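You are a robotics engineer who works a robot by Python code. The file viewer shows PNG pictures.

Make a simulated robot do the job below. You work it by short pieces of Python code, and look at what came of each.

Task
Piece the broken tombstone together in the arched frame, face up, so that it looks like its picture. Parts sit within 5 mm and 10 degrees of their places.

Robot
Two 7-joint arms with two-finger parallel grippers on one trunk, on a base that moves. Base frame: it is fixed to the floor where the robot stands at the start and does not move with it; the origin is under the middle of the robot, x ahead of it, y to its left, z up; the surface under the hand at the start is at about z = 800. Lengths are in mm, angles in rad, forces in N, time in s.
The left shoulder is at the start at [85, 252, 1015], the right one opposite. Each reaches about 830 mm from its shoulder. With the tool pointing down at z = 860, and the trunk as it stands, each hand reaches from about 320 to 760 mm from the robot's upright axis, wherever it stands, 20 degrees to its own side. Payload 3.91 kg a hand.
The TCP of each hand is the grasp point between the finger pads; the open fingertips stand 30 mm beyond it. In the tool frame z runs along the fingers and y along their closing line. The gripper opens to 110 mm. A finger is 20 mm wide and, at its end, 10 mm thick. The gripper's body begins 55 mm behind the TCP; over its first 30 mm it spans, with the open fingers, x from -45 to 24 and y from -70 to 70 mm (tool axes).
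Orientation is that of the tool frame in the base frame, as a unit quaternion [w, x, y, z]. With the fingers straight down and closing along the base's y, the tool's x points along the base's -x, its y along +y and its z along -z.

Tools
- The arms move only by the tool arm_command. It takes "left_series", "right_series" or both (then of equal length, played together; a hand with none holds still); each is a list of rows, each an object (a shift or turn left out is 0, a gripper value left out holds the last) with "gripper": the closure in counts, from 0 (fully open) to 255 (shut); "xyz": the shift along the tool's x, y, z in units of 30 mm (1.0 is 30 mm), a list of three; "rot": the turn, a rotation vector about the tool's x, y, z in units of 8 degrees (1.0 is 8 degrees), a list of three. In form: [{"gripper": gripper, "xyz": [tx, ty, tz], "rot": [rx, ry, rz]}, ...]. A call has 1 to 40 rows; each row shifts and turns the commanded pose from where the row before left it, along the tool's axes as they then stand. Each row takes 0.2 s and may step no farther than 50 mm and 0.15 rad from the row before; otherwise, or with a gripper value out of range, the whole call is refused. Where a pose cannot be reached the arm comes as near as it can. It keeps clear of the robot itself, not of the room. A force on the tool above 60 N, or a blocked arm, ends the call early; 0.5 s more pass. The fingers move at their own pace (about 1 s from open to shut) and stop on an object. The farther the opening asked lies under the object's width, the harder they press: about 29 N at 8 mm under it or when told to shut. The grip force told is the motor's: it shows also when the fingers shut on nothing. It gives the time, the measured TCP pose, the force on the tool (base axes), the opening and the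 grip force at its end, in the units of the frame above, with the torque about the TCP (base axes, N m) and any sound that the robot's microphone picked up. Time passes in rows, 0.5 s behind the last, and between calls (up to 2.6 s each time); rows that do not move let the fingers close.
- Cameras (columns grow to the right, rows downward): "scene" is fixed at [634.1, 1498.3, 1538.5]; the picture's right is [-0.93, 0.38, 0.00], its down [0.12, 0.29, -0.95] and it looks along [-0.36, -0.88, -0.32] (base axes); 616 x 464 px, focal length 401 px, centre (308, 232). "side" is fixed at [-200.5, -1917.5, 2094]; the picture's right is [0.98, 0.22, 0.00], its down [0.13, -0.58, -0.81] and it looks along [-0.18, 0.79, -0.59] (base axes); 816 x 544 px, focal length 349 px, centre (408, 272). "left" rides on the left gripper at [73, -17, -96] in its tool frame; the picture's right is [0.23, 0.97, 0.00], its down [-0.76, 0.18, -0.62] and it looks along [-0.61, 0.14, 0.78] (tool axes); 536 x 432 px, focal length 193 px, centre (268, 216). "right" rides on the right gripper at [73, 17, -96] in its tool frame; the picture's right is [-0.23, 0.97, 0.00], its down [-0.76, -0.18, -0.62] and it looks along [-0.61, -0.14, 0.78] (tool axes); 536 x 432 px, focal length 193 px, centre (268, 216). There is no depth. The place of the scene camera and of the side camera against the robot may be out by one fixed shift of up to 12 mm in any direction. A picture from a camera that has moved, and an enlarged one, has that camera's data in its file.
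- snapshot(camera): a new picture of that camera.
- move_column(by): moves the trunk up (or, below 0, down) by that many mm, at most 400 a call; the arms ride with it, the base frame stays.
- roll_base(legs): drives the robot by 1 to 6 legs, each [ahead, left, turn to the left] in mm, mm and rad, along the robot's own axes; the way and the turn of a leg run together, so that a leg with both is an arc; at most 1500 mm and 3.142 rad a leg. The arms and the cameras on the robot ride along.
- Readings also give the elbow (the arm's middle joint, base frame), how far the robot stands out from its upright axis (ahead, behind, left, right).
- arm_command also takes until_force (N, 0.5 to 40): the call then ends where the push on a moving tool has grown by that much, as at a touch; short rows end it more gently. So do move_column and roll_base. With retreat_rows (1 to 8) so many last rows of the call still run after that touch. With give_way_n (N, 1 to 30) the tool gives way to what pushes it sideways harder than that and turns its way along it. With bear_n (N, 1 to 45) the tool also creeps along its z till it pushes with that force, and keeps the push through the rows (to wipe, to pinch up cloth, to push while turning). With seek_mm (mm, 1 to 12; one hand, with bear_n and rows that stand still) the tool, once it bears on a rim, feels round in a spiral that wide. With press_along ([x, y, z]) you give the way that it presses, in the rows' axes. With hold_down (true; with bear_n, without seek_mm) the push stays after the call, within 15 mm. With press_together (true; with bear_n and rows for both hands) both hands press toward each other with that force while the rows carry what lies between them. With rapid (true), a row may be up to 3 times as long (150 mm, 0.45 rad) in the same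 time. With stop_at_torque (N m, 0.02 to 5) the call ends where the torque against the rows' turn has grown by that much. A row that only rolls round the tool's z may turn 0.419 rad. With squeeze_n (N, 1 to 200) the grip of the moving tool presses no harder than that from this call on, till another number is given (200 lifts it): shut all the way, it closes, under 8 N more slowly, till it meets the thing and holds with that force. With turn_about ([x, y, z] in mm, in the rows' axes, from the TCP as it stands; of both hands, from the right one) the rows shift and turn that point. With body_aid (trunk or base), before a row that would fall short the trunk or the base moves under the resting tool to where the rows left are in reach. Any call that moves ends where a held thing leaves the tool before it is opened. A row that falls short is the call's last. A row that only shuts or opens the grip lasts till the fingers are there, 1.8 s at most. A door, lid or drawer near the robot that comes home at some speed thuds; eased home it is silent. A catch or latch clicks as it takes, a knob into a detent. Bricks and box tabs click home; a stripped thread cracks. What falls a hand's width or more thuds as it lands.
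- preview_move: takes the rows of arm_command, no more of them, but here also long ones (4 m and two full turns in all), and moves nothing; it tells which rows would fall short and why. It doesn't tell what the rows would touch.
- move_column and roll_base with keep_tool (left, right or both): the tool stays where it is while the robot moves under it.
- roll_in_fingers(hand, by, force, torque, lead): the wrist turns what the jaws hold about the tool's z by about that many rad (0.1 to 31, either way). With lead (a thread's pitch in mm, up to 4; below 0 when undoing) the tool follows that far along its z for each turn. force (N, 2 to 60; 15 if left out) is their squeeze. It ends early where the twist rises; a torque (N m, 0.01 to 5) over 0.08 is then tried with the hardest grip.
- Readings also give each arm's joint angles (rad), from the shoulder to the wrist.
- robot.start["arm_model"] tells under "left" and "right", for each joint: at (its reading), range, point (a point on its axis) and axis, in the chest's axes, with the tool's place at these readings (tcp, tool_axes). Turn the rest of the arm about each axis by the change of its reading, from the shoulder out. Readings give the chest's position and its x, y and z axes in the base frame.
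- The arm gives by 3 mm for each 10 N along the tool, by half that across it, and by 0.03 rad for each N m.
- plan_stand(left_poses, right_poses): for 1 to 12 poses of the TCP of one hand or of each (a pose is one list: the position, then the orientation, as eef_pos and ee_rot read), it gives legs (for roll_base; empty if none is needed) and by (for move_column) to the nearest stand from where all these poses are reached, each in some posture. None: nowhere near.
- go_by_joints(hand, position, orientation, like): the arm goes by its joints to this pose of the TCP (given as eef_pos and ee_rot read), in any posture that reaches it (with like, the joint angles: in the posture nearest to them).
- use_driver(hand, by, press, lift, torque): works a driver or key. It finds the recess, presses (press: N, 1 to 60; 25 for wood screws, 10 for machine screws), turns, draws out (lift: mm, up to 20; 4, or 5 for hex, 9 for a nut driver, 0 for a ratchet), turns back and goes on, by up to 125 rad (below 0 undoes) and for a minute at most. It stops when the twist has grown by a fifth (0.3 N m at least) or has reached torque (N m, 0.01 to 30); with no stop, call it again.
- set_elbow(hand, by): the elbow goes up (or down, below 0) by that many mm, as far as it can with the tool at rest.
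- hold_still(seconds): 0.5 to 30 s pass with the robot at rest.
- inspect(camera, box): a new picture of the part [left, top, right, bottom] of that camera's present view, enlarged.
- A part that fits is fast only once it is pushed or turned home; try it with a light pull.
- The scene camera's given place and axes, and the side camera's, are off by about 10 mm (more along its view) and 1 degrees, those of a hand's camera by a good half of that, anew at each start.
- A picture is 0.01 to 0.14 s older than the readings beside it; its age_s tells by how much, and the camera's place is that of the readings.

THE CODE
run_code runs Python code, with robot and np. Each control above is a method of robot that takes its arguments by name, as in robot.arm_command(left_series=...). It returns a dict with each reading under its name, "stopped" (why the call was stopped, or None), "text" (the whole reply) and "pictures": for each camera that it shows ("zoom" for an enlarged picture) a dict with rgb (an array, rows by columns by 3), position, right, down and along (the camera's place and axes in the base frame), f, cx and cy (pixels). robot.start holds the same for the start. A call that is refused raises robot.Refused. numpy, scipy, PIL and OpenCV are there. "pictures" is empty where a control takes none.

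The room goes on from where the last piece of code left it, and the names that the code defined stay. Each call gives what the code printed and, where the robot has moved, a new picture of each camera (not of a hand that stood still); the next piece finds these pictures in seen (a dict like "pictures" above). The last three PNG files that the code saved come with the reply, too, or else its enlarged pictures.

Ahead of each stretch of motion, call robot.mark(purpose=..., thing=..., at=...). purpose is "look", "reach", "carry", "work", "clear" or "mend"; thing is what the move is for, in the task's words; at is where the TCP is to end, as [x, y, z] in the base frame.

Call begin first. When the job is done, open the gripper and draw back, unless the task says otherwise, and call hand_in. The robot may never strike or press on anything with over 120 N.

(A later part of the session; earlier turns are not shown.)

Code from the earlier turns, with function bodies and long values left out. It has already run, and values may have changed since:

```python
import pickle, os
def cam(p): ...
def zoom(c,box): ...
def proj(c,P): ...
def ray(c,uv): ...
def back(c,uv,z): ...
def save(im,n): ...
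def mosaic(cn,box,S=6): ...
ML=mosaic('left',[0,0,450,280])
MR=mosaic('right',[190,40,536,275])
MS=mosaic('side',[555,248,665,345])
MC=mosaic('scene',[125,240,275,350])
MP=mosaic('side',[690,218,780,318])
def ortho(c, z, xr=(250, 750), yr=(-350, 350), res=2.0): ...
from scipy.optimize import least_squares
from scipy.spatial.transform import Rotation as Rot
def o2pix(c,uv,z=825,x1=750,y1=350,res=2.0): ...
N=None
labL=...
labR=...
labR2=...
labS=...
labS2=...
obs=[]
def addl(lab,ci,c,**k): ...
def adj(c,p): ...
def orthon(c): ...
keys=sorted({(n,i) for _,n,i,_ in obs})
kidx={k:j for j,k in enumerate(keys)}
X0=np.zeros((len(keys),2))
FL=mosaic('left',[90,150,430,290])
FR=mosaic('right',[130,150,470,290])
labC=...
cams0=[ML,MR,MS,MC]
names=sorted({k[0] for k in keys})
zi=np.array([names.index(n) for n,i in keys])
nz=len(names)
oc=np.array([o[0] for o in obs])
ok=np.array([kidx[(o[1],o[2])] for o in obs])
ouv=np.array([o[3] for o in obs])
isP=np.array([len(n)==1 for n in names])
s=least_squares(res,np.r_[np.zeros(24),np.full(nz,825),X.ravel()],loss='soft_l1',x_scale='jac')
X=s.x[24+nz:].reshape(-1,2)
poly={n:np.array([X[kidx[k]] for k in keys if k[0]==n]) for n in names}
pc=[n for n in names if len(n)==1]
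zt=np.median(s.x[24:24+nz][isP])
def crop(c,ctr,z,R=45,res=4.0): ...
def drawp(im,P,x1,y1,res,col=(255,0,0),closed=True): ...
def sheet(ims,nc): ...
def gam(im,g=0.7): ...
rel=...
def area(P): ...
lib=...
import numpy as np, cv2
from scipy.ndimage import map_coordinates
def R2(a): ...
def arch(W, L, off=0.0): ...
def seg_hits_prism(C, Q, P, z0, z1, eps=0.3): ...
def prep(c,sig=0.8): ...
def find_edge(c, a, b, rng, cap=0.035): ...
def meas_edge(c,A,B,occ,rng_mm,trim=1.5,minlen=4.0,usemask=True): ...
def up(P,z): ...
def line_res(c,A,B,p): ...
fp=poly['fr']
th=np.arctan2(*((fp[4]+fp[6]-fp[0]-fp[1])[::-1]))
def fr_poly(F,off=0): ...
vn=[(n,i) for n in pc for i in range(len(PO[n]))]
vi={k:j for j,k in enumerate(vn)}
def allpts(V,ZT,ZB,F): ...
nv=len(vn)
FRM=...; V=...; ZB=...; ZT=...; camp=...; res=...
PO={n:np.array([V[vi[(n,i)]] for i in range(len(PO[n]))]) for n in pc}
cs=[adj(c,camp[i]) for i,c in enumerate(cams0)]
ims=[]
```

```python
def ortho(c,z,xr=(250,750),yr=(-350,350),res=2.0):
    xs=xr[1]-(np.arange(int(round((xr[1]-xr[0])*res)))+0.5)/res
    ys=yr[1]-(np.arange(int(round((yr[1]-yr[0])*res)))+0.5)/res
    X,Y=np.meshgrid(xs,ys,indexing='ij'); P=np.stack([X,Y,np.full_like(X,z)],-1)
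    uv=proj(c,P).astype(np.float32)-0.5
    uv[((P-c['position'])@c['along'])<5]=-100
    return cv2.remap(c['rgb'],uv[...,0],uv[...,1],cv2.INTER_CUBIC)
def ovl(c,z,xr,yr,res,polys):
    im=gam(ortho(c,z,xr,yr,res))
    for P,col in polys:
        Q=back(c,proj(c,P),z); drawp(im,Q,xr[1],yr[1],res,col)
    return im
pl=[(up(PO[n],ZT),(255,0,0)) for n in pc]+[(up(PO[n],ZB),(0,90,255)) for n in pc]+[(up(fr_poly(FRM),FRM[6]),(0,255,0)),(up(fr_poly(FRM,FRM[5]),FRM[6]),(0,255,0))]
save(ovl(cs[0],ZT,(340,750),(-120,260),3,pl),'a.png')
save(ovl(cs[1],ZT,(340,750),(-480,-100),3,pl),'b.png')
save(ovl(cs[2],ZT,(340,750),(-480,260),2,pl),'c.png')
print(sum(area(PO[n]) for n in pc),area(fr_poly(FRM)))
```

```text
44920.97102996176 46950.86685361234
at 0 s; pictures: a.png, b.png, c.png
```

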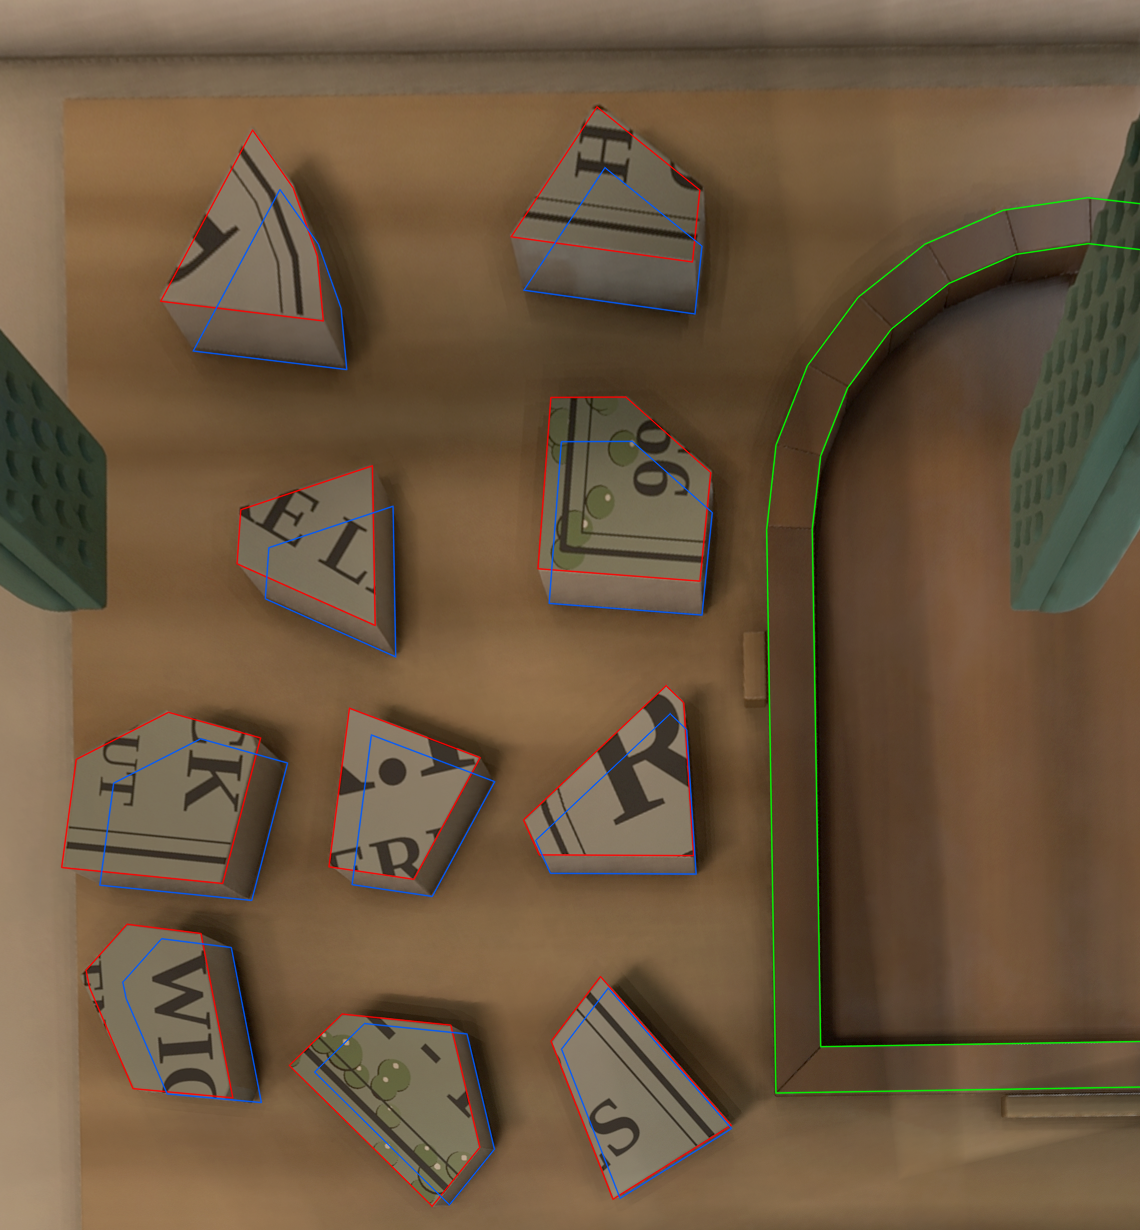

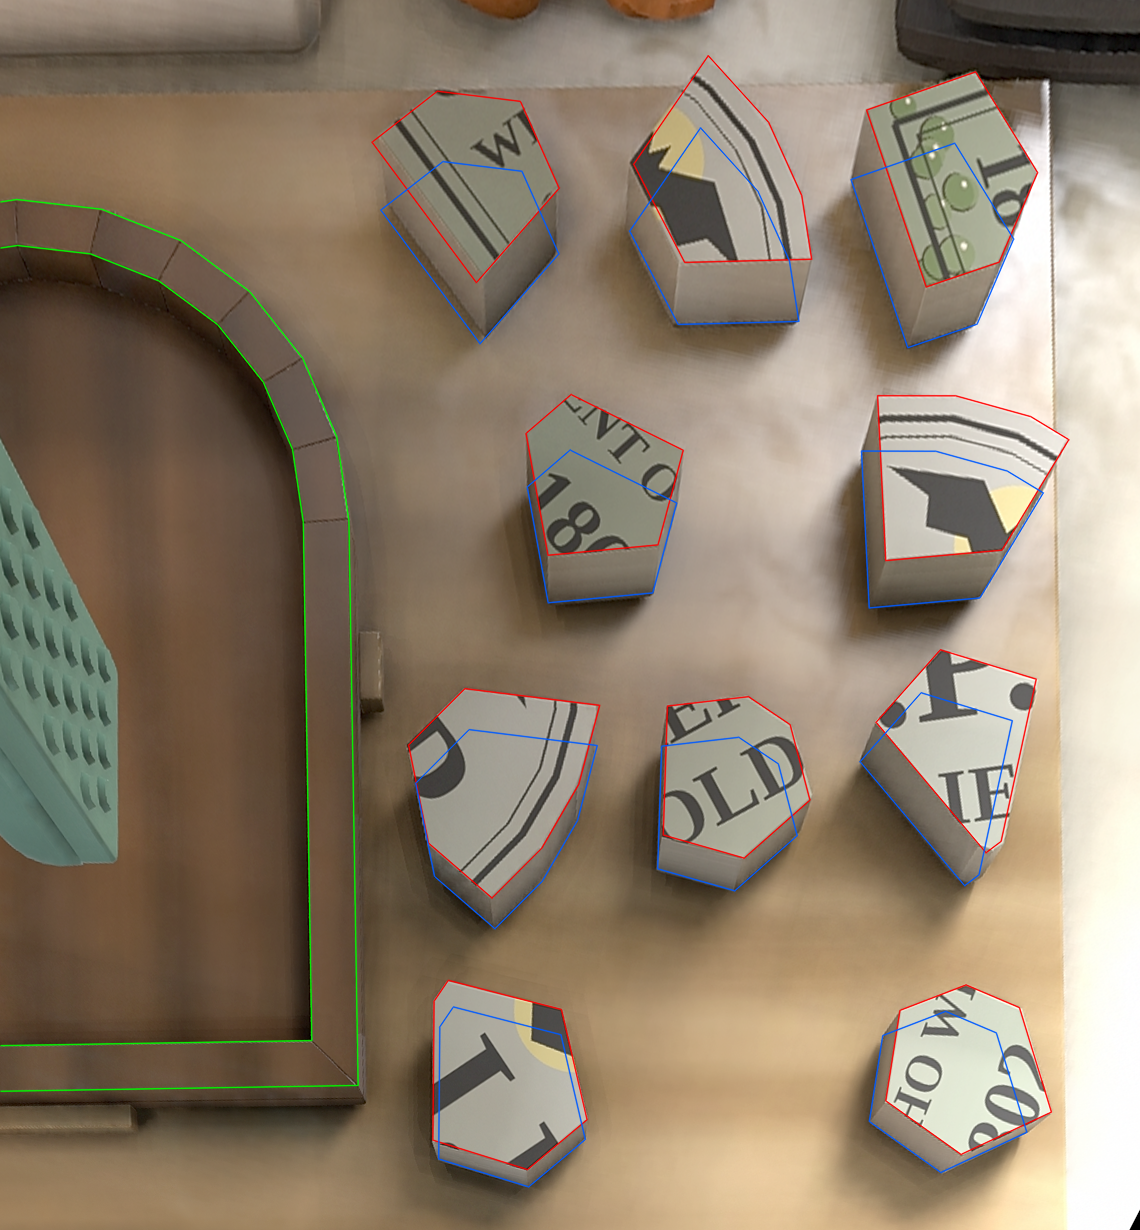

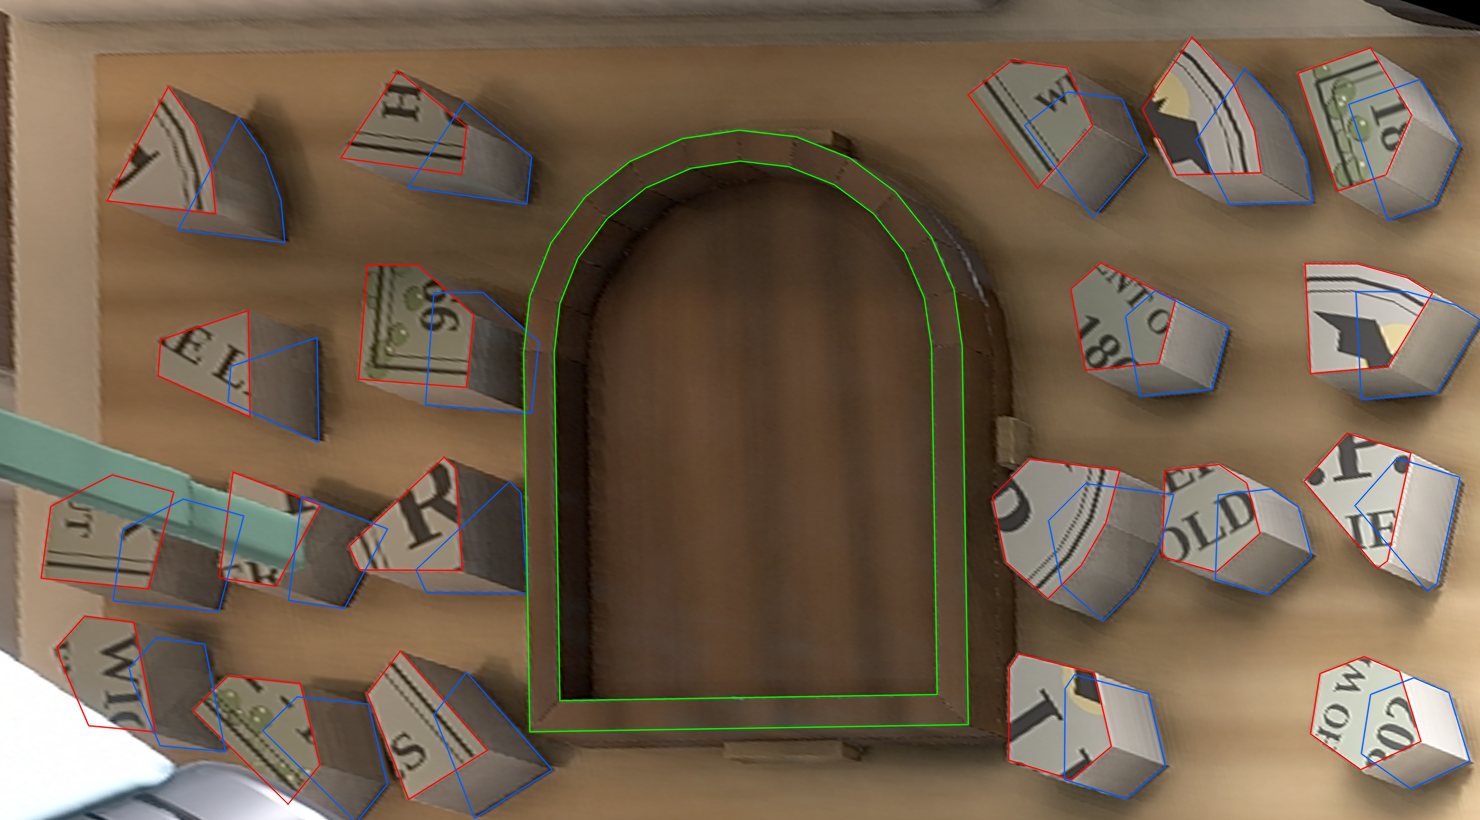

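```python
# restart vertices from the hand labels for K and B (edge search had slipped there)
Vinit={}
cs_old=[adj(c,s.x[6*i:6*i+6]) for i,c in enumerate(cams0)]
for j,n in enumerate(pc):
    ctr=(poly[n].max(0)+poly[n].min(0))/2; k=j%10; q=np.array(rel[n],float)-[336*(k%4),336*(k//4)]
    P=np.stack([ctr[0]+42-q[:,1]/4,ctr[1]+42-q[:,0]/4],-1)[::-1]; ci=0 if j<10 else 1
    Vinit[n]=back(cs[ci],proj(cs_old[ci],up(P,zt)),ZT)[:,:2]
V=np.vstack([Vinit[n] for n in pc]); V0=V.copy()
for it,rng in enumerate([1.1,1.0]):
    cs=[adj(c,camp[i]) for i,c in enumerate(cams0)]; PT=allpts(V,ZT,ZB,FRM); E=[]
    PO={n:np.array([V[vi[(n,i)]] for i in range(len(PO[n]))]) for n in pc}
    for ci,c in enumerate(cs):
        for n in pc:
            m=len(PO[n]); ctr=PO[n].mean(0)
            occ=[(PO[q],ZB,ZT,-1.0) for q in pc if q!=n and np.linalg.norm(PO[q].mean(0)-ctr)<140]+[(fr_poly(FRM,15),ZB,FRM[6],-1.0)]
            for i in range(m):
                a,b=vi[(n,i)],vi[(n,(i+1)%m)]
                r=meas_edge(c,PT[a],PT[b],occ,rng)
                if r: E.append((ci,a,b,0)+r)
                e=V[b]-V[a]; no=np.array([e[1],-e[0]])/np.linalg.norm(e); d=c['position']-PT[a]
                if no@d[:2]/d[2]>0.15:
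                    r=meas_edge(c,PT[nv+a],PT[nv+b],occ,rng)
                    if r: E.append((ci,nv+a,nv+b,1)+r)
        occ=[(PO[q],ZB,ZT,-1.0) for q in pc]
        for o in(2*nv,2*nv+15):
            for i in range(15):
                a,b=o+i,o+(i+1)%15
                r=meas_edge(c,PT[a],PT[b],occ,rng)
                if r: E.append((ci,a,b,2)+r)
    E=[e for e in E if e[7]>1.05 and e[6]>0.012]
    ec=np.array([e[0] for e in E]); ea=np.array([e[1] for e in E]); eb=np.array([e[2] for e in E]); et=np.array([e[3] for e in E])
    p1=np.array([e[4] for e in E]); p2=np.array([e[5] for e in E]); ek=np.array([e[8] for e in E]); el=np.array([e[9] for e in E])
    w=np.sqrt(np.minimum(el,30)/30)*np.where(et==1,0.5,1)/0.4
    def res(p,raw=False):
        cs=[adj(c,p[6*i:6*i+6]) for i,c in enumerate(cams0)]; F=np.r_[p[26:33],812]; Vv=p[33:].reshape(-1,2); PT=allpts(Vv,p[24],p[25],F)
        r=np.zeros((len(E),2))
        for i,c in enumerate(cs):
            m=ec==i; r[m,0]=line_res(c,PT[ea[m]],PT[eb[m]],p1[m]); r[m,1]=line_res(c,PT[ea[m]],PT[eb[m]],p2[m])
        if raw: return r
        return np.r_[(r*w[:,None]).ravel(),p[:24]/np.array([3,3,3,.006,.006,.006]*2+[10,10,10,.012,.012,.012]*2)*0.7,(Vv-V0).ravel()/3.0]
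    s2=least_squares(res,np.r_[camp.ravel(),ZT,ZB,FRM[:7],V.ravel()],loss='cauchy',x_scale='jac',max_nfev=25)
    p=s2.x; camp=p[:24].reshape(4,6); ZT,ZB=p[24:26]; FRM=np.r_[p[26:33],812]; V=p[33:].reshape(-1,2)
    r=res(p,True); print(it,len(E),[ (int((ec==i).sum()),float(np.median(abs(r[ec==i])).round(2))) for i in range(4)],ZT,ZB,FRM.round(3))
PO={n:np.array([V[vi[(n,i)]] for i in range(len(PO[n]))]) for n in pc}
cs=[adj(c,camp[i]) for i,c in enumerate(cams0)]
print(sum(area(PO[n]) for n in pc),area(fr_poly(FRM)))
ims=[]
for n in pc:
    c=cs[0] if PO[n][:,1].mean()>0 else cs[1]; ctr=(PO[n].max(0)+PO[n].min(0))/2
    im=gam(crop(c,ctr,ZT,R=40,res=4)); drawp(im,PO[n],ctr[0]+40,ctr[1]+40,4)
    cv2.putText(im,n,(5,20),0,0.7,(255,255,0),2); ims.append(im)
save(sheet(ims,5),'a.png')
Hc=cv2.getPerspectiveTransform(np.float32([(523,106),(991,517),(333,1139),(0,688)])/2,np.float32([(0,0),(800,0),(800,1000),(0,1000)]))
card=cv2.warpPerspective(MP['rgb'],Hc,(800,1000),flags=cv2.INTER_CUBIC); save(card,'b.png')
```

```text
0 559 [(131, 0.21), (134, 0.18), (158, 0.22), (136, 0.27)] 833.8505891764985 812.4753945106297 [ 4.03174e+02 -1.08623e+02  1.60000e-02  9.47130e+01  1.74530e+02
  1.52920e+01  8.29774e+02  8.12000e+02]
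1 608 [(150, 0.14), (152, 0.16), (163, 0.21), (143, 0.26)] 835.910109680789 814.7459062131996 [ 4.03426e+02 -1.08323e+02  1.50000e-02  9.48040e+01  1.74129e+02
  1.51950e+01  8.31804e+02  8.12000e+02]
44996.591539954985 46973.760836215195
at 0 s; pictures: a.png, b.png
```

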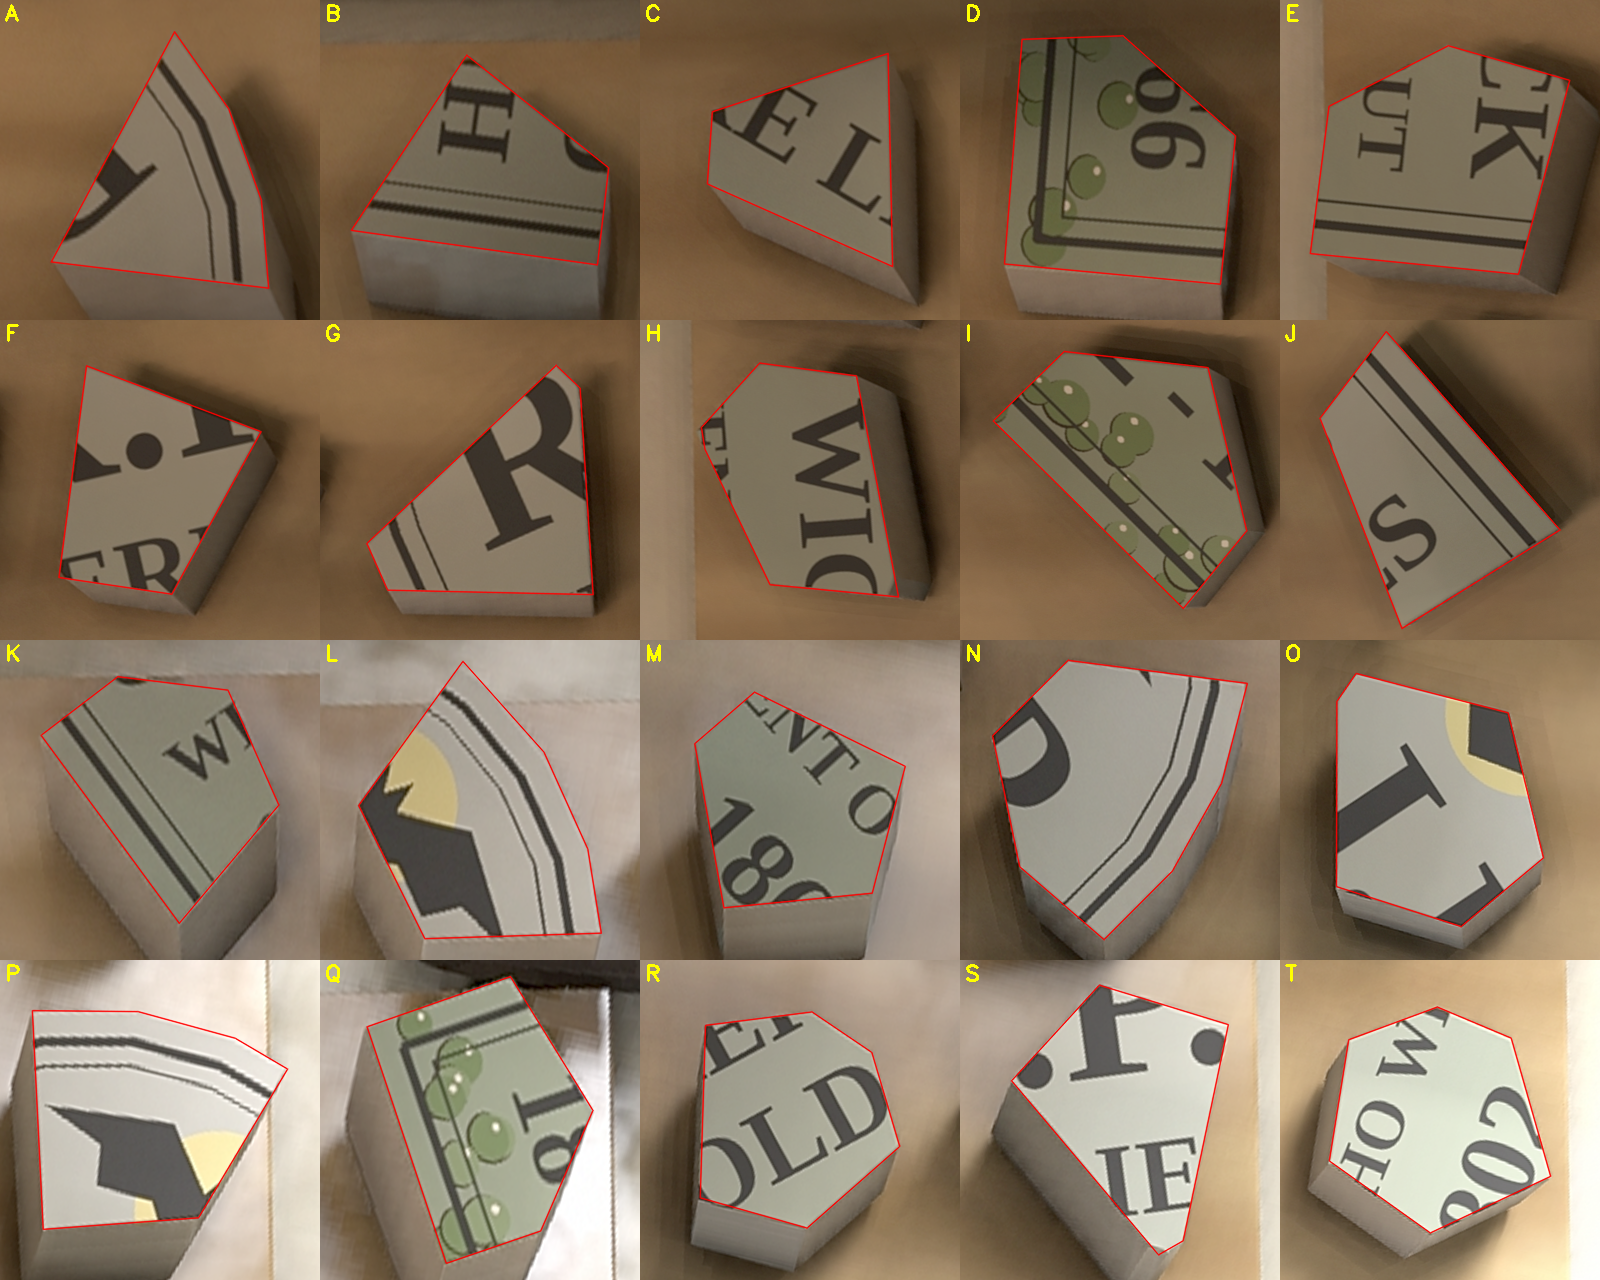

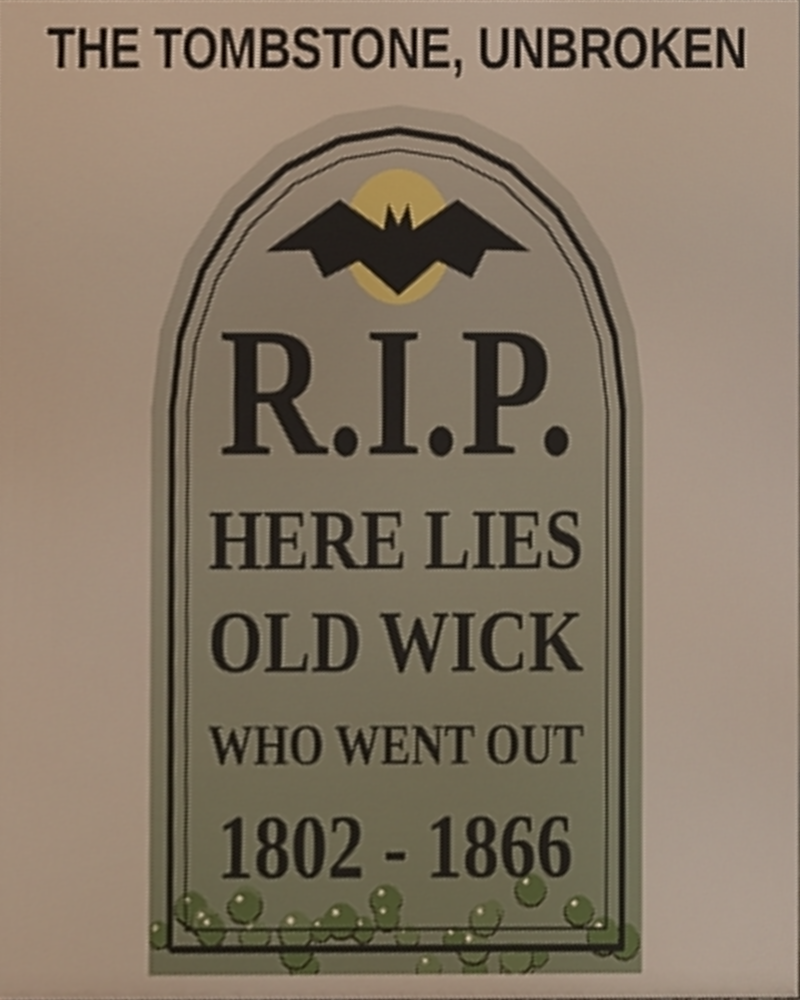

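```python
def centroid(P):
    Q=np.roll(P,-1,0); c=P[:,0]*Q[:,1]-P[:,1]*Q[:,0]; return ((P+Q)*c[:,None]).sum(0)/(3*c.sum())
C0={n:centroid(PO[n]) for n in pc}; SH={n:PO[n]-C0[n] for n in pc}
RS=2.0; X1,Y1=310,135
def s2p(P): P=np.array(P,float); return np.stack([(Y1-P[:,1])*RS,(X1-P[:,0])*RS],-1)
Wd=93.8; Ld=174.1
Hs,_=cv2.findHomography(np.float32([(149,974),(642,974),(152,410),(644,408),(398,104)]),np.float32(s2p([(1,Wd),(1,-Wd),(Ld,Wd),(Ld,-Wd),(Ld+Wd,0)])))
cardS=cv2.warpPerspective(card,Hs,(540,700),flags=cv2.INTER_AREA,borderMode=cv2.BORDER_REPLICATE)
def feat(im,mask=None):
    g=im.astype(np.float32).mean(-1)
    return g
cg=feat(cardS); bg=cv2.GaussianBlur(cv2.morphologyEx(cg,cv2.MORPH_CLOSE,np.ones((41,41),np.uint8)),(0,0),12); cg=cv2.GaussianBlur(cg/bg,(0,0),1.0)
def tex(n,a,res=RS,R=45,c=None):
    if c is None: c=cs[0] if C0[n][1]>0 else cs[1]
    k=int(2*R*res); g=R-(np.arange(k)+0.5)/res; Xg,Yg=np.meshgrid(g,g,indexing='ij')
    Q=np.stack([Xg,Yg],-1)@R2(-a).T+C0[n]
    uv=proj(c,np.concatenate([Q,np.full((k,k,1),ZT)],-1)).astype(np.float32)-0.5
    im=cv2.remap(c['rgb'],uv[...,0],uv[...,1],cv2.INTER_CUBIC)
    P=SH[n]@R2(a).T; m=np.zeros((k,k),np.uint8)
    cv2.fillPoly(m,[np.round((np.stack([(R-P[:,1])*res,(R-P[:,0])*res],-1)-0.5)*16).astype(np.int32)],1,cv2.LINE_8,4)
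    return im,m
def match(n,a):
    im,m=tex(n,a); m=cv2.erode(m,np.ones((5,5),np.uint8)); g=cv2.GaussianBlur(feat(im),(0,0),1.0)
    r=cv2.matchTemplate(cg,g,cv2.TM_CCOEFF_NORMED,mask=m.astype(np.float32)); r[~np.isfinite(r)]=0; r[r>1]=0
    i,j=np.unravel_index(np.argmax(r),r.shape); return r[i,j],X1-i/RS-45,Y1-j/RS-45
TG={}
for n in pc:
    best=max([(match(n,a)+(a,)) for a in np.radians(np.arange(-180,180,3))])
    best=max([(match(n,a)+(a,)) for a in best[3]+np.radians(np.arange(-3,3.1,0.5))])
    TG[n]=np.array(best[1:]); print(n,np.round(best[0],2),TG[n][:2],np.degrees(TG[n][2]).round(1))
def place(n,T): return SH[n]@R2(T[2]).T+T[:2]
def render(TG,res=4):
    out=np.full((int(300*res),int(220*res),3),40,np.uint8)
    for n,T in TG.items():
        im,m=tex(n,T[2],res=res); im=gam(im); im=(im*(170/np.percentile(im[m>0],80))).clip(0,255).astype(np.uint8)
        M=np.array([[1,0,(110-T[1]-45)*res],[0,1,(285-T[0]-45)*res]])
        a=cv2.warpAffine(im,M,out.shape[1::-1]); b=cv2.warpAffine(m*255,M,out.shape[1::-1])>127; out[b]=a[b]
    for n,T in TG.items():
        drawp(out,place(n,T),285,110,res); cv2.putText(out,n,(int((110-T[1])*res),int((285-T[0])*res)),0,0.9,(0,90,255),2)
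    drawp(out,arch(FRM[3],FRM[4]),285,110,res,(0,255,0)); return out
save(render(TG),'a.png')
```

```text
A 0.96 [204.  67.] 138.0
B 0.96 [128.   75.5] -82.5
C 0.97 [130.5  -7.5] 30.5
D 0.81 [ 27.  -66.5] 94.5
E 0.96 [ 85.5 -68. ] 95.5
F 0.99 [156.  21.] -13.0
G 0.99 [168.5  59. ] -23.5
H 0.99 [ 95. -13.] 86.0
I 0.93 [19.5 -2. ] 45.0
J 0.97 [138.5 -75.5] -41.0
K 0.97 [70.5 74. ] -36.0
L 0.99 [241. -23.] 43.5
M 0.94 [ 57.  -26.5] 48.0
N 0.96 [200.5 -63. ] 52.5
O 0.95 [194.   -4.5] 56.5
P 0.96 [235.   30.5] 37.5
Q 0.97 [21.5 63.5] 71.5
R 0.96 [106.5  38. ] -28.5
S 0.97 [153. -40.] -8.0
T 0.95 [58.5 27.5] -68.0
at 0 s; pictures: a.png
```

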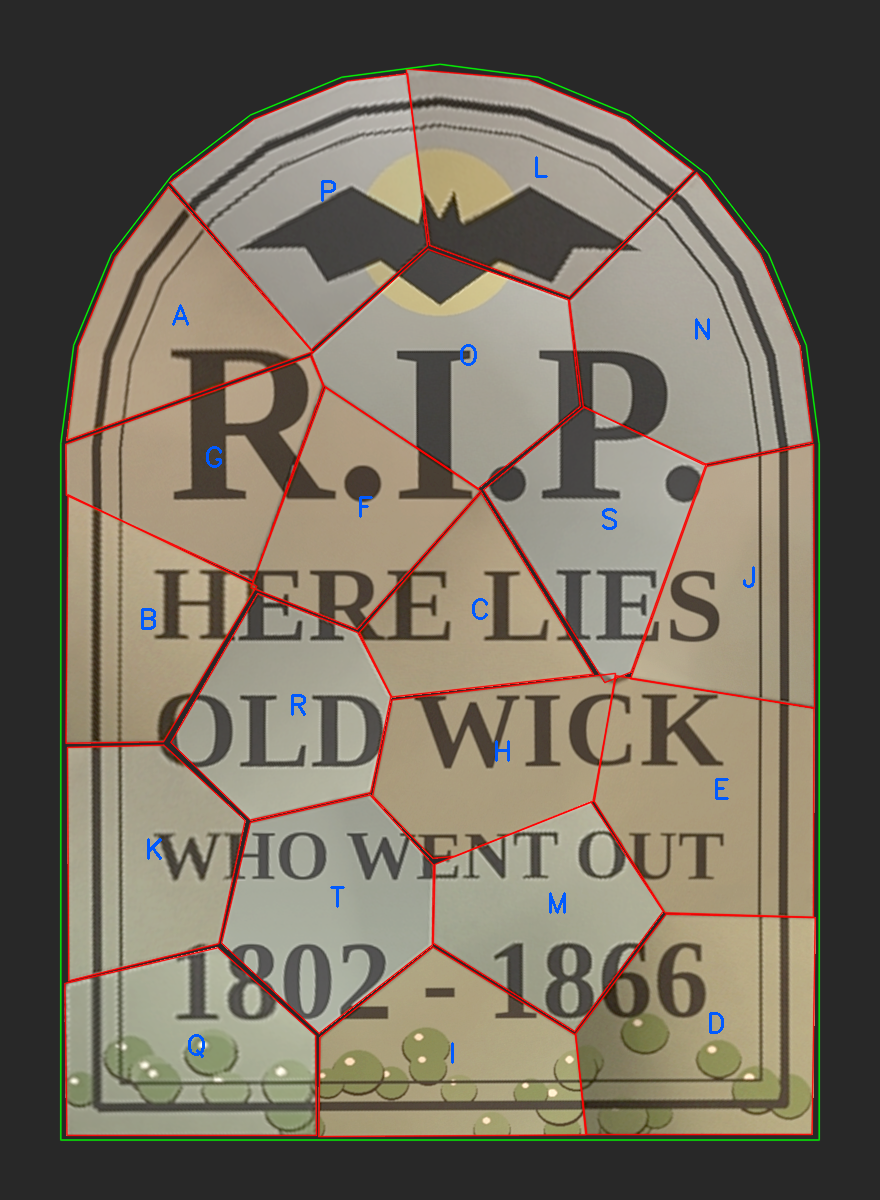

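```python
pickle.dump(dict(SH=SH,C0=C0,TG=TG,FRM=FRM,ZT=ZT,ZB=ZB,camp=camp),open('st0.pkl','wb'))
# frame floor: scan the height of the inner wall foot
FI=fr_poly(FRM); FO=fr_poly(FRM,FRM[5])
def scan(c,A,B,zs):
    s_=np.linspace(0.15,0.85,80)[:,None]; out=[]
    for z in zs:
        uv=proj(c,up(A+s_*(B-A),z))-0.5
        out.append(map_coordinates(c['rgb'].astype(float).sum(-1),[uv[:,1],uv[:,0]],order=1).mean())
    return np.array(out)
zs=np.arange(808,835,0.5)
import itertools
for nm,ci,A,B in [('side/left wall',2,FI[13],FI[14]),('scene/right wall',3,FI[0],FI[1]),('left/right wall',0,FI[0],FI[0]*0.3+FI[1]*0.7),('right/left wall',1,FI[14],FI[14]*0.4+FI[13]*0.6),('right/outer bottom',1,FO[14],FO[14]*0.7+FO[0]*0.3),('side/outer right',2,FO[0]*0.3+FO[1]*0.7,FO[1])]:
    v=scan(cs[ci],A,B,zs); print(nm,' '.join(f'{z:.0f}:{x:.0f}' for z,x in zip(zs[::2],v[::2])))
AM=robot.start['arm_model']
def fk(h,q,full=False):
    m=AM[h]; R=np.eye(3); t=np.zeros(3); ax=[]; pt=[]
    for i in range(7):
        a=np.array(m['axis'][i]); a/=np.linalg.norm(a); p=np.array(m['point'][i])
        ax.append(R@a); pt.append(R@p+t)
        Ri=Rot.from_rotvec(a*(q[i]-m['at'][i])).as_matrix()
        t=t+R@(p-Ri@p); R=R@Ri
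    P=R@np.array(m['tcp'])+t; Rt=R@np.array(m['tool_axes']).T
    return (P,Rt,np.array(ax),np.array(pt)) if full else (P,Rt)
def Rdown(psi):  # tool x points along heading psi, z down
    x=np.array([np.cos(psi),np.sin(psi),0]); z=np.array([0,0,-1.]); return np.stack([x,np.cross(z,x),z],1)
CH0=(np.array(robot.start['chest position']),np.array(robot.start['chest axes']).T)
def ik(h,P,R,q0,ch,it=60):
    Pc=ch[1].T@(P-ch[0]); Rc=ch[1].T@R; q=np.array(q0,float); rg=np.array(AM[h]['range']); mid=rg.mean(1); hw=(rg[:,1]-rg[:,0])/2
    for k in range(it):
        p,r,ax,pt=fk(h,q,True); e=np.r_[(Pc-p)/300,Rot.from_matrix(Rc@r.T).as_rotvec()]
        J=np.vstack([np.cross(ax,p-pt).T/300,ax.T]); Ji=J.T@np.linalg.inv(J@J.T+1e-3*np.eye(6))
        u=(q-mid)/hw; nu=-(u**5)*0.15*(k<it-12)
        dq=Ji@e+(np.eye(7)-Ji@J)@nu; dq*=min(1,0.4/np.abs(dq).max()) if np.abs(dq).max()>0 else 1
        q=np.clip(q+dq,rg[:,0],rg[:,1])
    p,r=fk(h,q); return q,np.linalg.norm(p-Pc)+300*np.linalg.norm(Rot.from_matrix(Rc@r.T).as_rotvec())
for h in('left','right'):
    P,R=fk(h,robot.start[h+'_joint angles']); print(h,CH0[0]+CH0[1]@P,robot.start[h+'_eef_pos'])
for sh in [(0,0),(50,-105)]:
  ch=(CH0[0]+[sh[0],sh[1],0],CH0[1])
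  for h,pts in [('left',[(680,190),(400,200),(390,60),(425,-175),(545,-183),(610,-40)]),('right',[(710,-420),(390,-420),(390,-260),(425,-45),(640,-78),(510,-70)])]:
    for p in pts:
        q,e=ik(h,np.array([*p,875.]),Rdown(np.pi),AM[h]['at'],ch); print(sh,h,p,q.round(2),round(e,1))
r=robot.inspect(camera='scene',box=[150,130,400,460]); save(r['pictures']['zoom']['rgb'],'a.png')
r=robot.inspect(camera='side',box=[440,180,680,390]); save(r['pictures']['zoom']['rgb'],'b.png')
```

```text
side/left wall 808:94 809:91 810:87 811:85 812:83 813:80 814:76 815:68 816:62 817:57 818:52 819:47 820:35 821:15 822:14 823:19 824:22 825:23 826:23 827:25 828:27 829:28 830:27 831:31 832:84 833:118 834:111
scene/right wall 808:123 809:117 810:111 811:107 812:100 813:94 814:88 815:81 816:72 817:63 818:56 819:45 820:32 821:14 822:18 823:22 824:25 825:28 826:29 827:30 828:31 829:32 830:33 831:34 832:97 833:148 834:141
left/right wall 808:51 809:46 810:41 811:36 812:30 813:26 814:21 815:17 816:13 817:11 818:9 819:6 820:8 821:10 822:13 823:16 824:19 825:22 826:24 827:26 828:28 829:30 830:31 831:32 832:73 833:102 834:101
right/left wall 808:105 809:97 810:87 811:77 812:67 813:58 814:49 815:42 816:38 817:33 818:29 819:23 820:19 821:13 822:16 823:17 824:19 825:22 826:24 827:27 828:30 829:32 830:34 831:32 832:68 833:125 834:120
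right/outer bottom 808:173 809:168 810:166 811:171 812:160 813:91 814:76 815:84 816:90 817:95 818:98 819:91 820:105 821:111 822:113 823:116 824:118 825:120 826:121 827:123 828:124 829:125 830:123 831:119 832:161 833:151 834:145
side/outer right 808:135 809:126 810:115 811:110 812:107 813:112 814:104 815:97 816:100 817:99 818:100 819:73 820:45 821:37 822:43 823:48 824:50 825:52 826:55 827:58 828:59 829:62 830:65 831:71 832:95 833:104 834:98
left [ 430.50007749   35.78269291 1091.93604328] [430.4, 36.9, 1092.1]
right [ 311.98137662 -299.74159009 1157.51799703] [312.6, -298.5, 1158.5]
(0, 0) left (680, 190) [ 2.28  0.34 -1.61  0.92 -1.49  1.62 -2.56] 0.0
(0, 0) left (400, 200) [ 2.29  0.91 -1.52  2.28 -1.43  1.63 -1.77] 0.0
(0, 0) left (390, 60) [ 2.35  0.45 -1.58  2.13 -1.41  1.54 -1.47] 0.0
(0, 0) left (425, -175) [ 2.36 -0.27 -1.6   1.29 -1.39  1.54 -1.58] 0.0
(0, 0) left (545, -183) [ 2.29 -0.4  -1.58  0.55 -1.46  1.62 -2.1 ] 79.9
(0, 0) left (610, -40) [ 2.3  -0.07 -1.62  0.9  -1.44  1.6  -2.17] 0.0
(0, 0) right (710, -420) [-0.86  2.57  1.36  0.27 -1.38  1.62 -3.  ] 250.3
(0, 0) right (390, -420) [ 0.47  1.8   0.17  2.17 -1.37  1.47 -2.51] 0.0
(0, 0) right (390, -260) [-0.14  2.17  0.81  2.33 -1.28  1.26 -2.  ] 0.0
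(0, 0) right (425, -45) [-0.71  2.57  1.45  2.   -1.36  1.46 -1.56] 117.3
(0, 0) right (640, -78) [-0.82  2.57  1.47  1.22 -1.42  1.56 -2.2 ] 256.3
(0, 0) right (510, -70) [-0.73  2.57  1.43  1.74 -1.37  1.49 -1.84] 116.8
(50, -105) left (680, 190) [ 2.29  0.69 -1.6   1.28 -1.5   1.63 -2.55] 0.0
(50, -105) left (400, 200) [ 2.12  1.33 -1.3   2.45 -1.42  1.71 -2.01] 0.0
(50, -105) left (390, 60) [ 2.32  0.82 -1.51  2.45 -1.39  1.6  -1.5 ] 0.0
(50, -105) left (425, -175) [ 2.37  0.04 -1.59  1.84 -1.39  1.51 -1.35] 0.0
(50, -105) left (545, -183) [ 2.34 -0.   -1.62  1.4  -1.4   1.55 -1.74] 0.0
(50, -105) left (610, -40) [ 2.32  0.34 -1.63  1.48 -1.44  1.57 -2.  ] 0.0
(50, -105) right (710, -420) [-0.68  2.55  1.16  1.07 -1.24  1.47 -2.72] 0.0
(50, -105) right (390, -420) [ 0.24  1.96  0.44  2.47 -1.3   1.31 -2.12] 0.0
(50, -105) right (390, -260) [-0.37  2.43  1.16  2.44 -1.28  1.25 -1.55] 0.0
(50, -105) right (425, -45) [-0.75  2.57  1.53  2.02 -1.38  1.46 -1.26] 305.0
(50, -105) right (640, -78) [-0.83  2.57  1.51  1.38 -1.43  1.55 -1.9 ] 358.5
(50, -105) right (510, -70) [-0.78  2.57  1.52  1.8  -1.4   1.51 -1.54] 277.0
at 0 s; pictures: a.png, b.png
```

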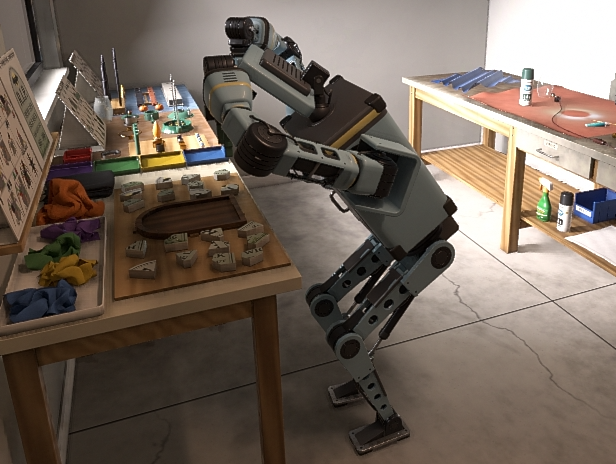

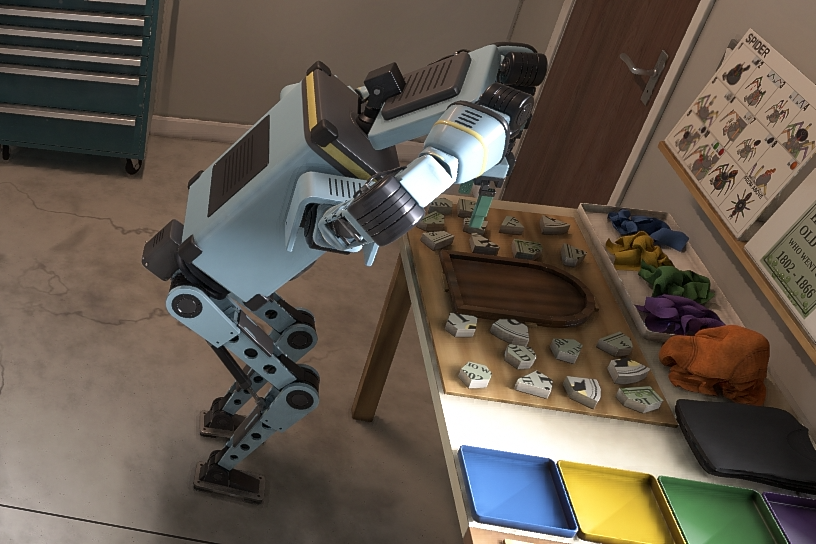

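```python
def edges(P):
    E=np.roll(P,-1,0)-P; L=np.linalg.norm(E,axis=1); t=E/L[:,None]; return t,np.stack([t[:,1],-t[:,0]],1),L
PL={n:place(n,TG[n]) for n in pc}
AR=arch(FRM[3],FRM[4]); at,an,aL=edges(AR)
rel_e=[]
for n in pc:
    t,no,L=edges(PL[n])
    for i in range(len(L)):
        mid=PL[n][i]+t[i]*L[i]/2; best=None
        for m in pc:
            if m==n: continue
            t2,n2,L2=edges(PL[m])
            for j in range(len(L2)):
                if no[i]@n2[j]<-0.985:
                    u=np.clip((mid-PL[m][j])@t2[j],0,L2[j]); d=np.linalg.norm(mid-PL[m][j]-u*t2[j])
                    if d<2.5 and (best is None or d<best[0]): best=(d,m,j)
        for j in range(15):
            if no[i]@an[j]>0.995:
                u=np.clip((mid-AR[j])@at[j],0,aL[j]); d=np.linalg.norm(mid-AR[j]-u*at[j])
                if d<3 and (best is None or d<best[0]): best=(d,'w',j)
        if best is None: print('unmatched',n,i,L[i].round(1))
        else: rel_e.append((n,i,best[1],best[2],L[i]))
ix={n:i for i,n in enumerate(pc)}
def vres(p,raw=False):
    S=p[:40].reshape(20,2); T=p[40:100].reshape(20,3); dl,Wv,Lv=p[100:103]; A=arch(Wv,Lv-1.0)+[1.0,0]; _,an,_=edges(A); r=[]
    PLs={n:place(n,T[ix[n]]) for n in pc}
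    for n,i,m,j,L in rel_e:
        P=PLs[n]; a,b=P[i],P[(i+1)%len(P)]; q=np.array([a*0.85+b*0.15,a*0.15+b*0.85])
        if m=='w': d=(q-A[j])@an[j]
        else:
            u=S[ix[m]]-S[ix[n]]; u/=np.linalg.norm(u); d=(q-(S[ix[m]]+S[ix[n]])/2)@u+dl
        r.append(d if raw else d*np.sqrt(min(L,30)/30)/0.12)
    r=np.concatenate(r)
    return r if raw else np.r_[r,(T[:,:2]-T0[:,:2]).ravel()/0.5,(T[:,2]-T0[:,2])/0.01]
T0=np.array([TG[n] for n in pc])
sv=least_squares(vres,np.r_[T0[:,:2].ravel(),T0.ravel(),0.3,93.6,174],loss='soft_l1')
r=vres(sv.x,True); print('rms',r.std(),np.median(abs(r)),sv.x[100:])
for k,e in enumerate(rel_e):
    if abs(r[2*k:2*k+2]).max()>0.3: print(e[:4],round(e[4],1),r[2*k:2*k+2].round(2))
print((sv.x[40:100].reshape(20,3)-T0).round(3))
```

```text
unmatched H 0 5.5
unmatched S 1 7.1
rms 0.11569323436802109 0.05311118549977803 [  0.33197686  93.52486851 174.13656035]
('J', 1, 'E', 1) 46.6 [0.1  0.33]
('L', 4, 'w', 6) 30.4 [ 0.37 -0.5 ]
('Q', 0, 'I', 3) 25.0 [ 0.35 -0.04]
('R', 0, 'K', 2) 27.8 [-0.56 -0.09]
('T', 2, 'Q', 1) 33.2 [-0.31 -0.08]
[[-0.205 -0.011 -0.004]
 [-0.431  0.248  0.008]
 [ 0.124  0.237  0.   ]
 [-0.397 -0.051  0.003]
 [-0.114 -0.083  0.005]
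 [-0.123  0.187  0.002]
 [-0.04   0.231 -0.006]
 [ 0.069  0.624 -0.008]
 [-0.05   0.391 -0.006]
 [ 0.376 -0.033 -0.004]
 [-0.122  0.311 -0.006]
 [ 0.074 -0.226 -0.007]
 [-0.448 -0.02  -0.005]
 [ 0.305 -0.301 -0.002]
 [ 0.235 -0.181  0.001]
 [-0.031  0.093  0.006]
 [-0.081  0.045 -0.003]
 [-0.01   0.748 -0.004]
 [-0.183  0.52  -0.003]
 [-0.131  0.501  0.003]]
at 0 s; pictures: none, as the robot has not moved
```

```python
def clip(P,n,d):  # keep n.x<=d
    out=[]; v=P@n-d
    for i in range(len(P)):
        j=(i+1)%len(P)
        if v[i]<=0: out.append(P[i])
        if (v[i]<0)!=(v[j]<0) and v[i]!=0 and v[j]!=0: out.append(P[i]+(P[j]-P[i])*v[i]/(v[i]-v[j]))
    return np.array(out)
S_=sv.x[:40].reshape(20,2); T_=sv.x[40:100].reshape(20,3); dl,Wv,Lv=sv.x[100:103]
SHP={}; NOM={}; POSE={}
for n in pc:
    P=arch(Wv,Lv-1.0)+[1.0,0]
    for m in pc:
        if m!=n:
            u=S_[ix[m]]-S_[ix[n]]; u/=np.linalg.norm(u); P=clip(P,u,u@(S_[ix[m]]+S_[ix[n]])/2-dl)
    c=centroid(P); SHP[n]=P-c; NOM[n]=c          # shape in the stone's axes, about its centroid
    T=T_[ix[n]]; POSE[n]=np.r_[C0[n]+R2(-T[2])@(c-T[:2]),-T[2]]
    print(n,NOM[n].round(1),POSE[n][:2].round(1),np.degrees(POSE[n][2]).round(1),edges(P)[2].round(1))
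def pp(n,T): return SHP[n]@R2(T[2]).T+T[:2]
def pdist(P,Q):
    # signed distance between convex polygons (separating-axis form, exact for face contacts)
    _,n1,_=edges(P); _,n2,_=edges(Q)
    return max(((Q@n1.T).min(0)-(P*n1).sum(1)).max(),((P@n2.T).min(0)-(Q*n2).sum(1)).max())
NP={n:SHP[n]+NOM[n] for n in pc}
NB={n:[m for m in pc if m!=n and pdist(NP[n],NP[m])<3.0] for n in pc}
print(NB)
# contact constraints: (n,m,point on n,point on m,normal) and (n,'w',vertex,wall normal,offset)
CON=[]; WCON=[]
for n in pc:
    for m in NB[n]:
        if m<n: continue
        u=S_[ix[m]]-S_[ix[n]]; u/=np.linalg.norm(u); t=np.array([-u[1],u[0]])
        dn=NP[n]@u; dm=NP[m]@u; a=NP[n][dn>dn.max()-0.05]@t; b=NP[m][dm<dm.min()+0.05]@t
        lo,hi=max(a.min(),b.min()),min(a.max(),b.max())
        if hi<lo:
            print('corner pair',n,m,round(lo-hi,1),round(dm.min()-dn.max(),2)); continue
        for s_ in(lo,hi): CON.append((n,m,u*dn.max()+t*s_-NOM[n],u*dm.min()+t*s_-NOM[m],u,dm.min()-dn.max()))
AR=arch(FRM[3],FRM[4]); at,an,aL=edges(AR)
for n in pc:
    for v in NP[n]:
        for j in range(15):
            d=(AR[j]-v)@an[j]
            if d<3.5: WCON.append((n,v-NOM[n],an[j],d))
def crs(r,u): return r[0]*u[1]-r[1]*u[0]
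def gaprows():
    A=np.zeros((len(CON),60)); b=np.zeros(len(CON))
    for k,(n,m,rn,rm,u,g) in enumerate(CON):
        A[k,3*ix[n]:3*ix[n]+3]=-np.r_[u,crs(rn,u)]; A[k,3*ix[m]:3*ix[m]+3]=np.r_[u,crs(rm,u)]; b[k]=g
    Aw=np.zeros((len(WCON),60)); bw=np.zeros(len(WCON))
    for k,(n,r,u,g) in enumerate(WCON): Aw[k,3*ix[n]:3*ix[n]+3]=-np.r_[u,crs(r,u)]; bw[k]=g
    return A,b,Aw,bw
GA,Gb,GAw,Gbw=gaprows()
from scipy.optimize import linprog
for wg in(0.1,0.4,0.7):
    lp=linprog(np.r_[np.zeros(60),-1],A_ub=np.vstack([np.c_[-GA,np.ones(len(GA))],np.c_[-GAw,np.zeros(len(GAw))]]),b_ub=np.r_[Gb,Gbw-wg],bounds=[(-2,2),(-2,2),(-.02,.02)]*20+[(0,3)])
    print('wall gap',wg,'even gap',lp.x[-1].round(2))
```

```text
A [203.8  67. ] [668.  175.6] -137.7 [21.7 24.4 23.7 64.7  0.5 54.3]
B [127.6  75.7] [684.5  54.6] 82.1 [61.9 24.4 44.1  1.9 50.9]
C [130.6  -7.3] [569.5 154.2] -30.5 [46.2 17.9 50.9 53.2]
D [ 26.6 -66.6] [585.1  53.2] -94.7 [54.2 37.1 37.3 25.3 56.8]
E [ 85.4 -68.1] [483.5 206.5] -95.8 [52.2 46.9  3.9 29.7 33.2 37.1]
F [155.8  21.2] [484.6 129.1] 12.9 [51.9  2.  26.9 46.5  0.1 46.1]
G [168.5  59.2] [485.8  51.6] 23.8 [64.9 12.8 51.  52.   8.1]
H [ 94.9 -12.2] [413.3 206.6] -85.6 [51.3 24.3 23.7 42.3 29.5  4.7]
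I [19.4 -1.6] [385.6 127.6] -44.7 [66.8 25.2 41.7 36.1 24.9]
J [138.9 -75.5] [386.5  50.2] 41.2 [65.4 27.4 56.1 46.5]
K [70.4 74.4] [ 693.9 -258.4] 36.4 [24.5 58.3 38.8 31.5 28. ]
L [241.  -23.3] [ 690.3 -340.5] -43.1 [21.3 24.4 24.4  7.8 43.2 37.2 44.2]
M [ 56.6 -26.5] [ 589.9 -300.2] -47.7 [37.1 33.  42.2 19.7 41.6]
N [200.8 -63.3] [ 490.6 -265.8] -52.4 [23.8 24.4 24.4  2.5 44.4 26.8 33.9 27.5]
O [194.2  -4.7] [ 391.4 -267.2] -56.5 [ 0.7  8.3 46.3 32.6 26.8 37.2 39.1]
P [235.   30.6] [ 592.  -419.3] -37.8 [15.9 24.4 24.4  2.  54.2 38.9 43.2]
Q [21.4 63.6] [ 691.5 -418. ] -71.3 [38.1 62.1 24.9 33.2 39. ]
R [106.5  38.8] [ 491.7 -343.3] 28.7 [43.9 27.9 30.7 24.4 18.2 26.9]
S [152.8 -39.5] [ 503.8 -421.9] 8.1 [ 0.2 54.   4.8  3.8 56.2 33.6 32.6]
T [58.3 28. ] [ 393.7 -422. ] 67.8 [31.5 33.1 36.1 19.9 23.8 30.7]
{'A': ['G', 'O', 'P'], 'B': ['F', 'G', 'K', 'R'], 'C': ['F', 'H', 'O', 'R', 'S'], 'D': ['E', 'I', 'M'], 'E': ['D', 'H', 'J', 'M', 'S'], 'F': ['B', 'C', 'G', 'O', 'R', 'S'], 'G': ['A', 'B', 'F', 'O', 'P', 'R'], 'H': ['C', 'E', 'M', 'R', 'S', 'T'], 'I': ['D', 'M', 'Q', 'T'], 'J': ['E', 'N', 'S'], 'K': ['B', 'Q', 'R', 'T'], 'L': ['N', 'O', 'P'], 'M': ['D', 'E', 'H', 'I', 'T'], 'N': ['J', 'L', 'O', 'S'], 'O': ['A', 'C', 'F', 'G', 'L', 'N', 'P', 'S'], 'P': ['A', 'G', 'L', 'O'], 'Q': ['I', 'K', 'T'], 'R': ['B', 'C', 'F', 'G', 'H', 'K', 'T'], 'S': ['C', 'E', 'F', 'H', 'J', 'N', 'O'], 'T': ['H', 'I', 'K', 'M', 'Q', 'R']}
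corner pair C O 0.1 1.39
corner pair G P 0.3 1.78
corner pair G R 0.5 3.11
wall gap 0.1 even gap 1.18
wall gap 0.4 even gap 1.04
wall gap 0.7 even gap 0.89
at 0 s; pictures: none, as the robot has not moved
```

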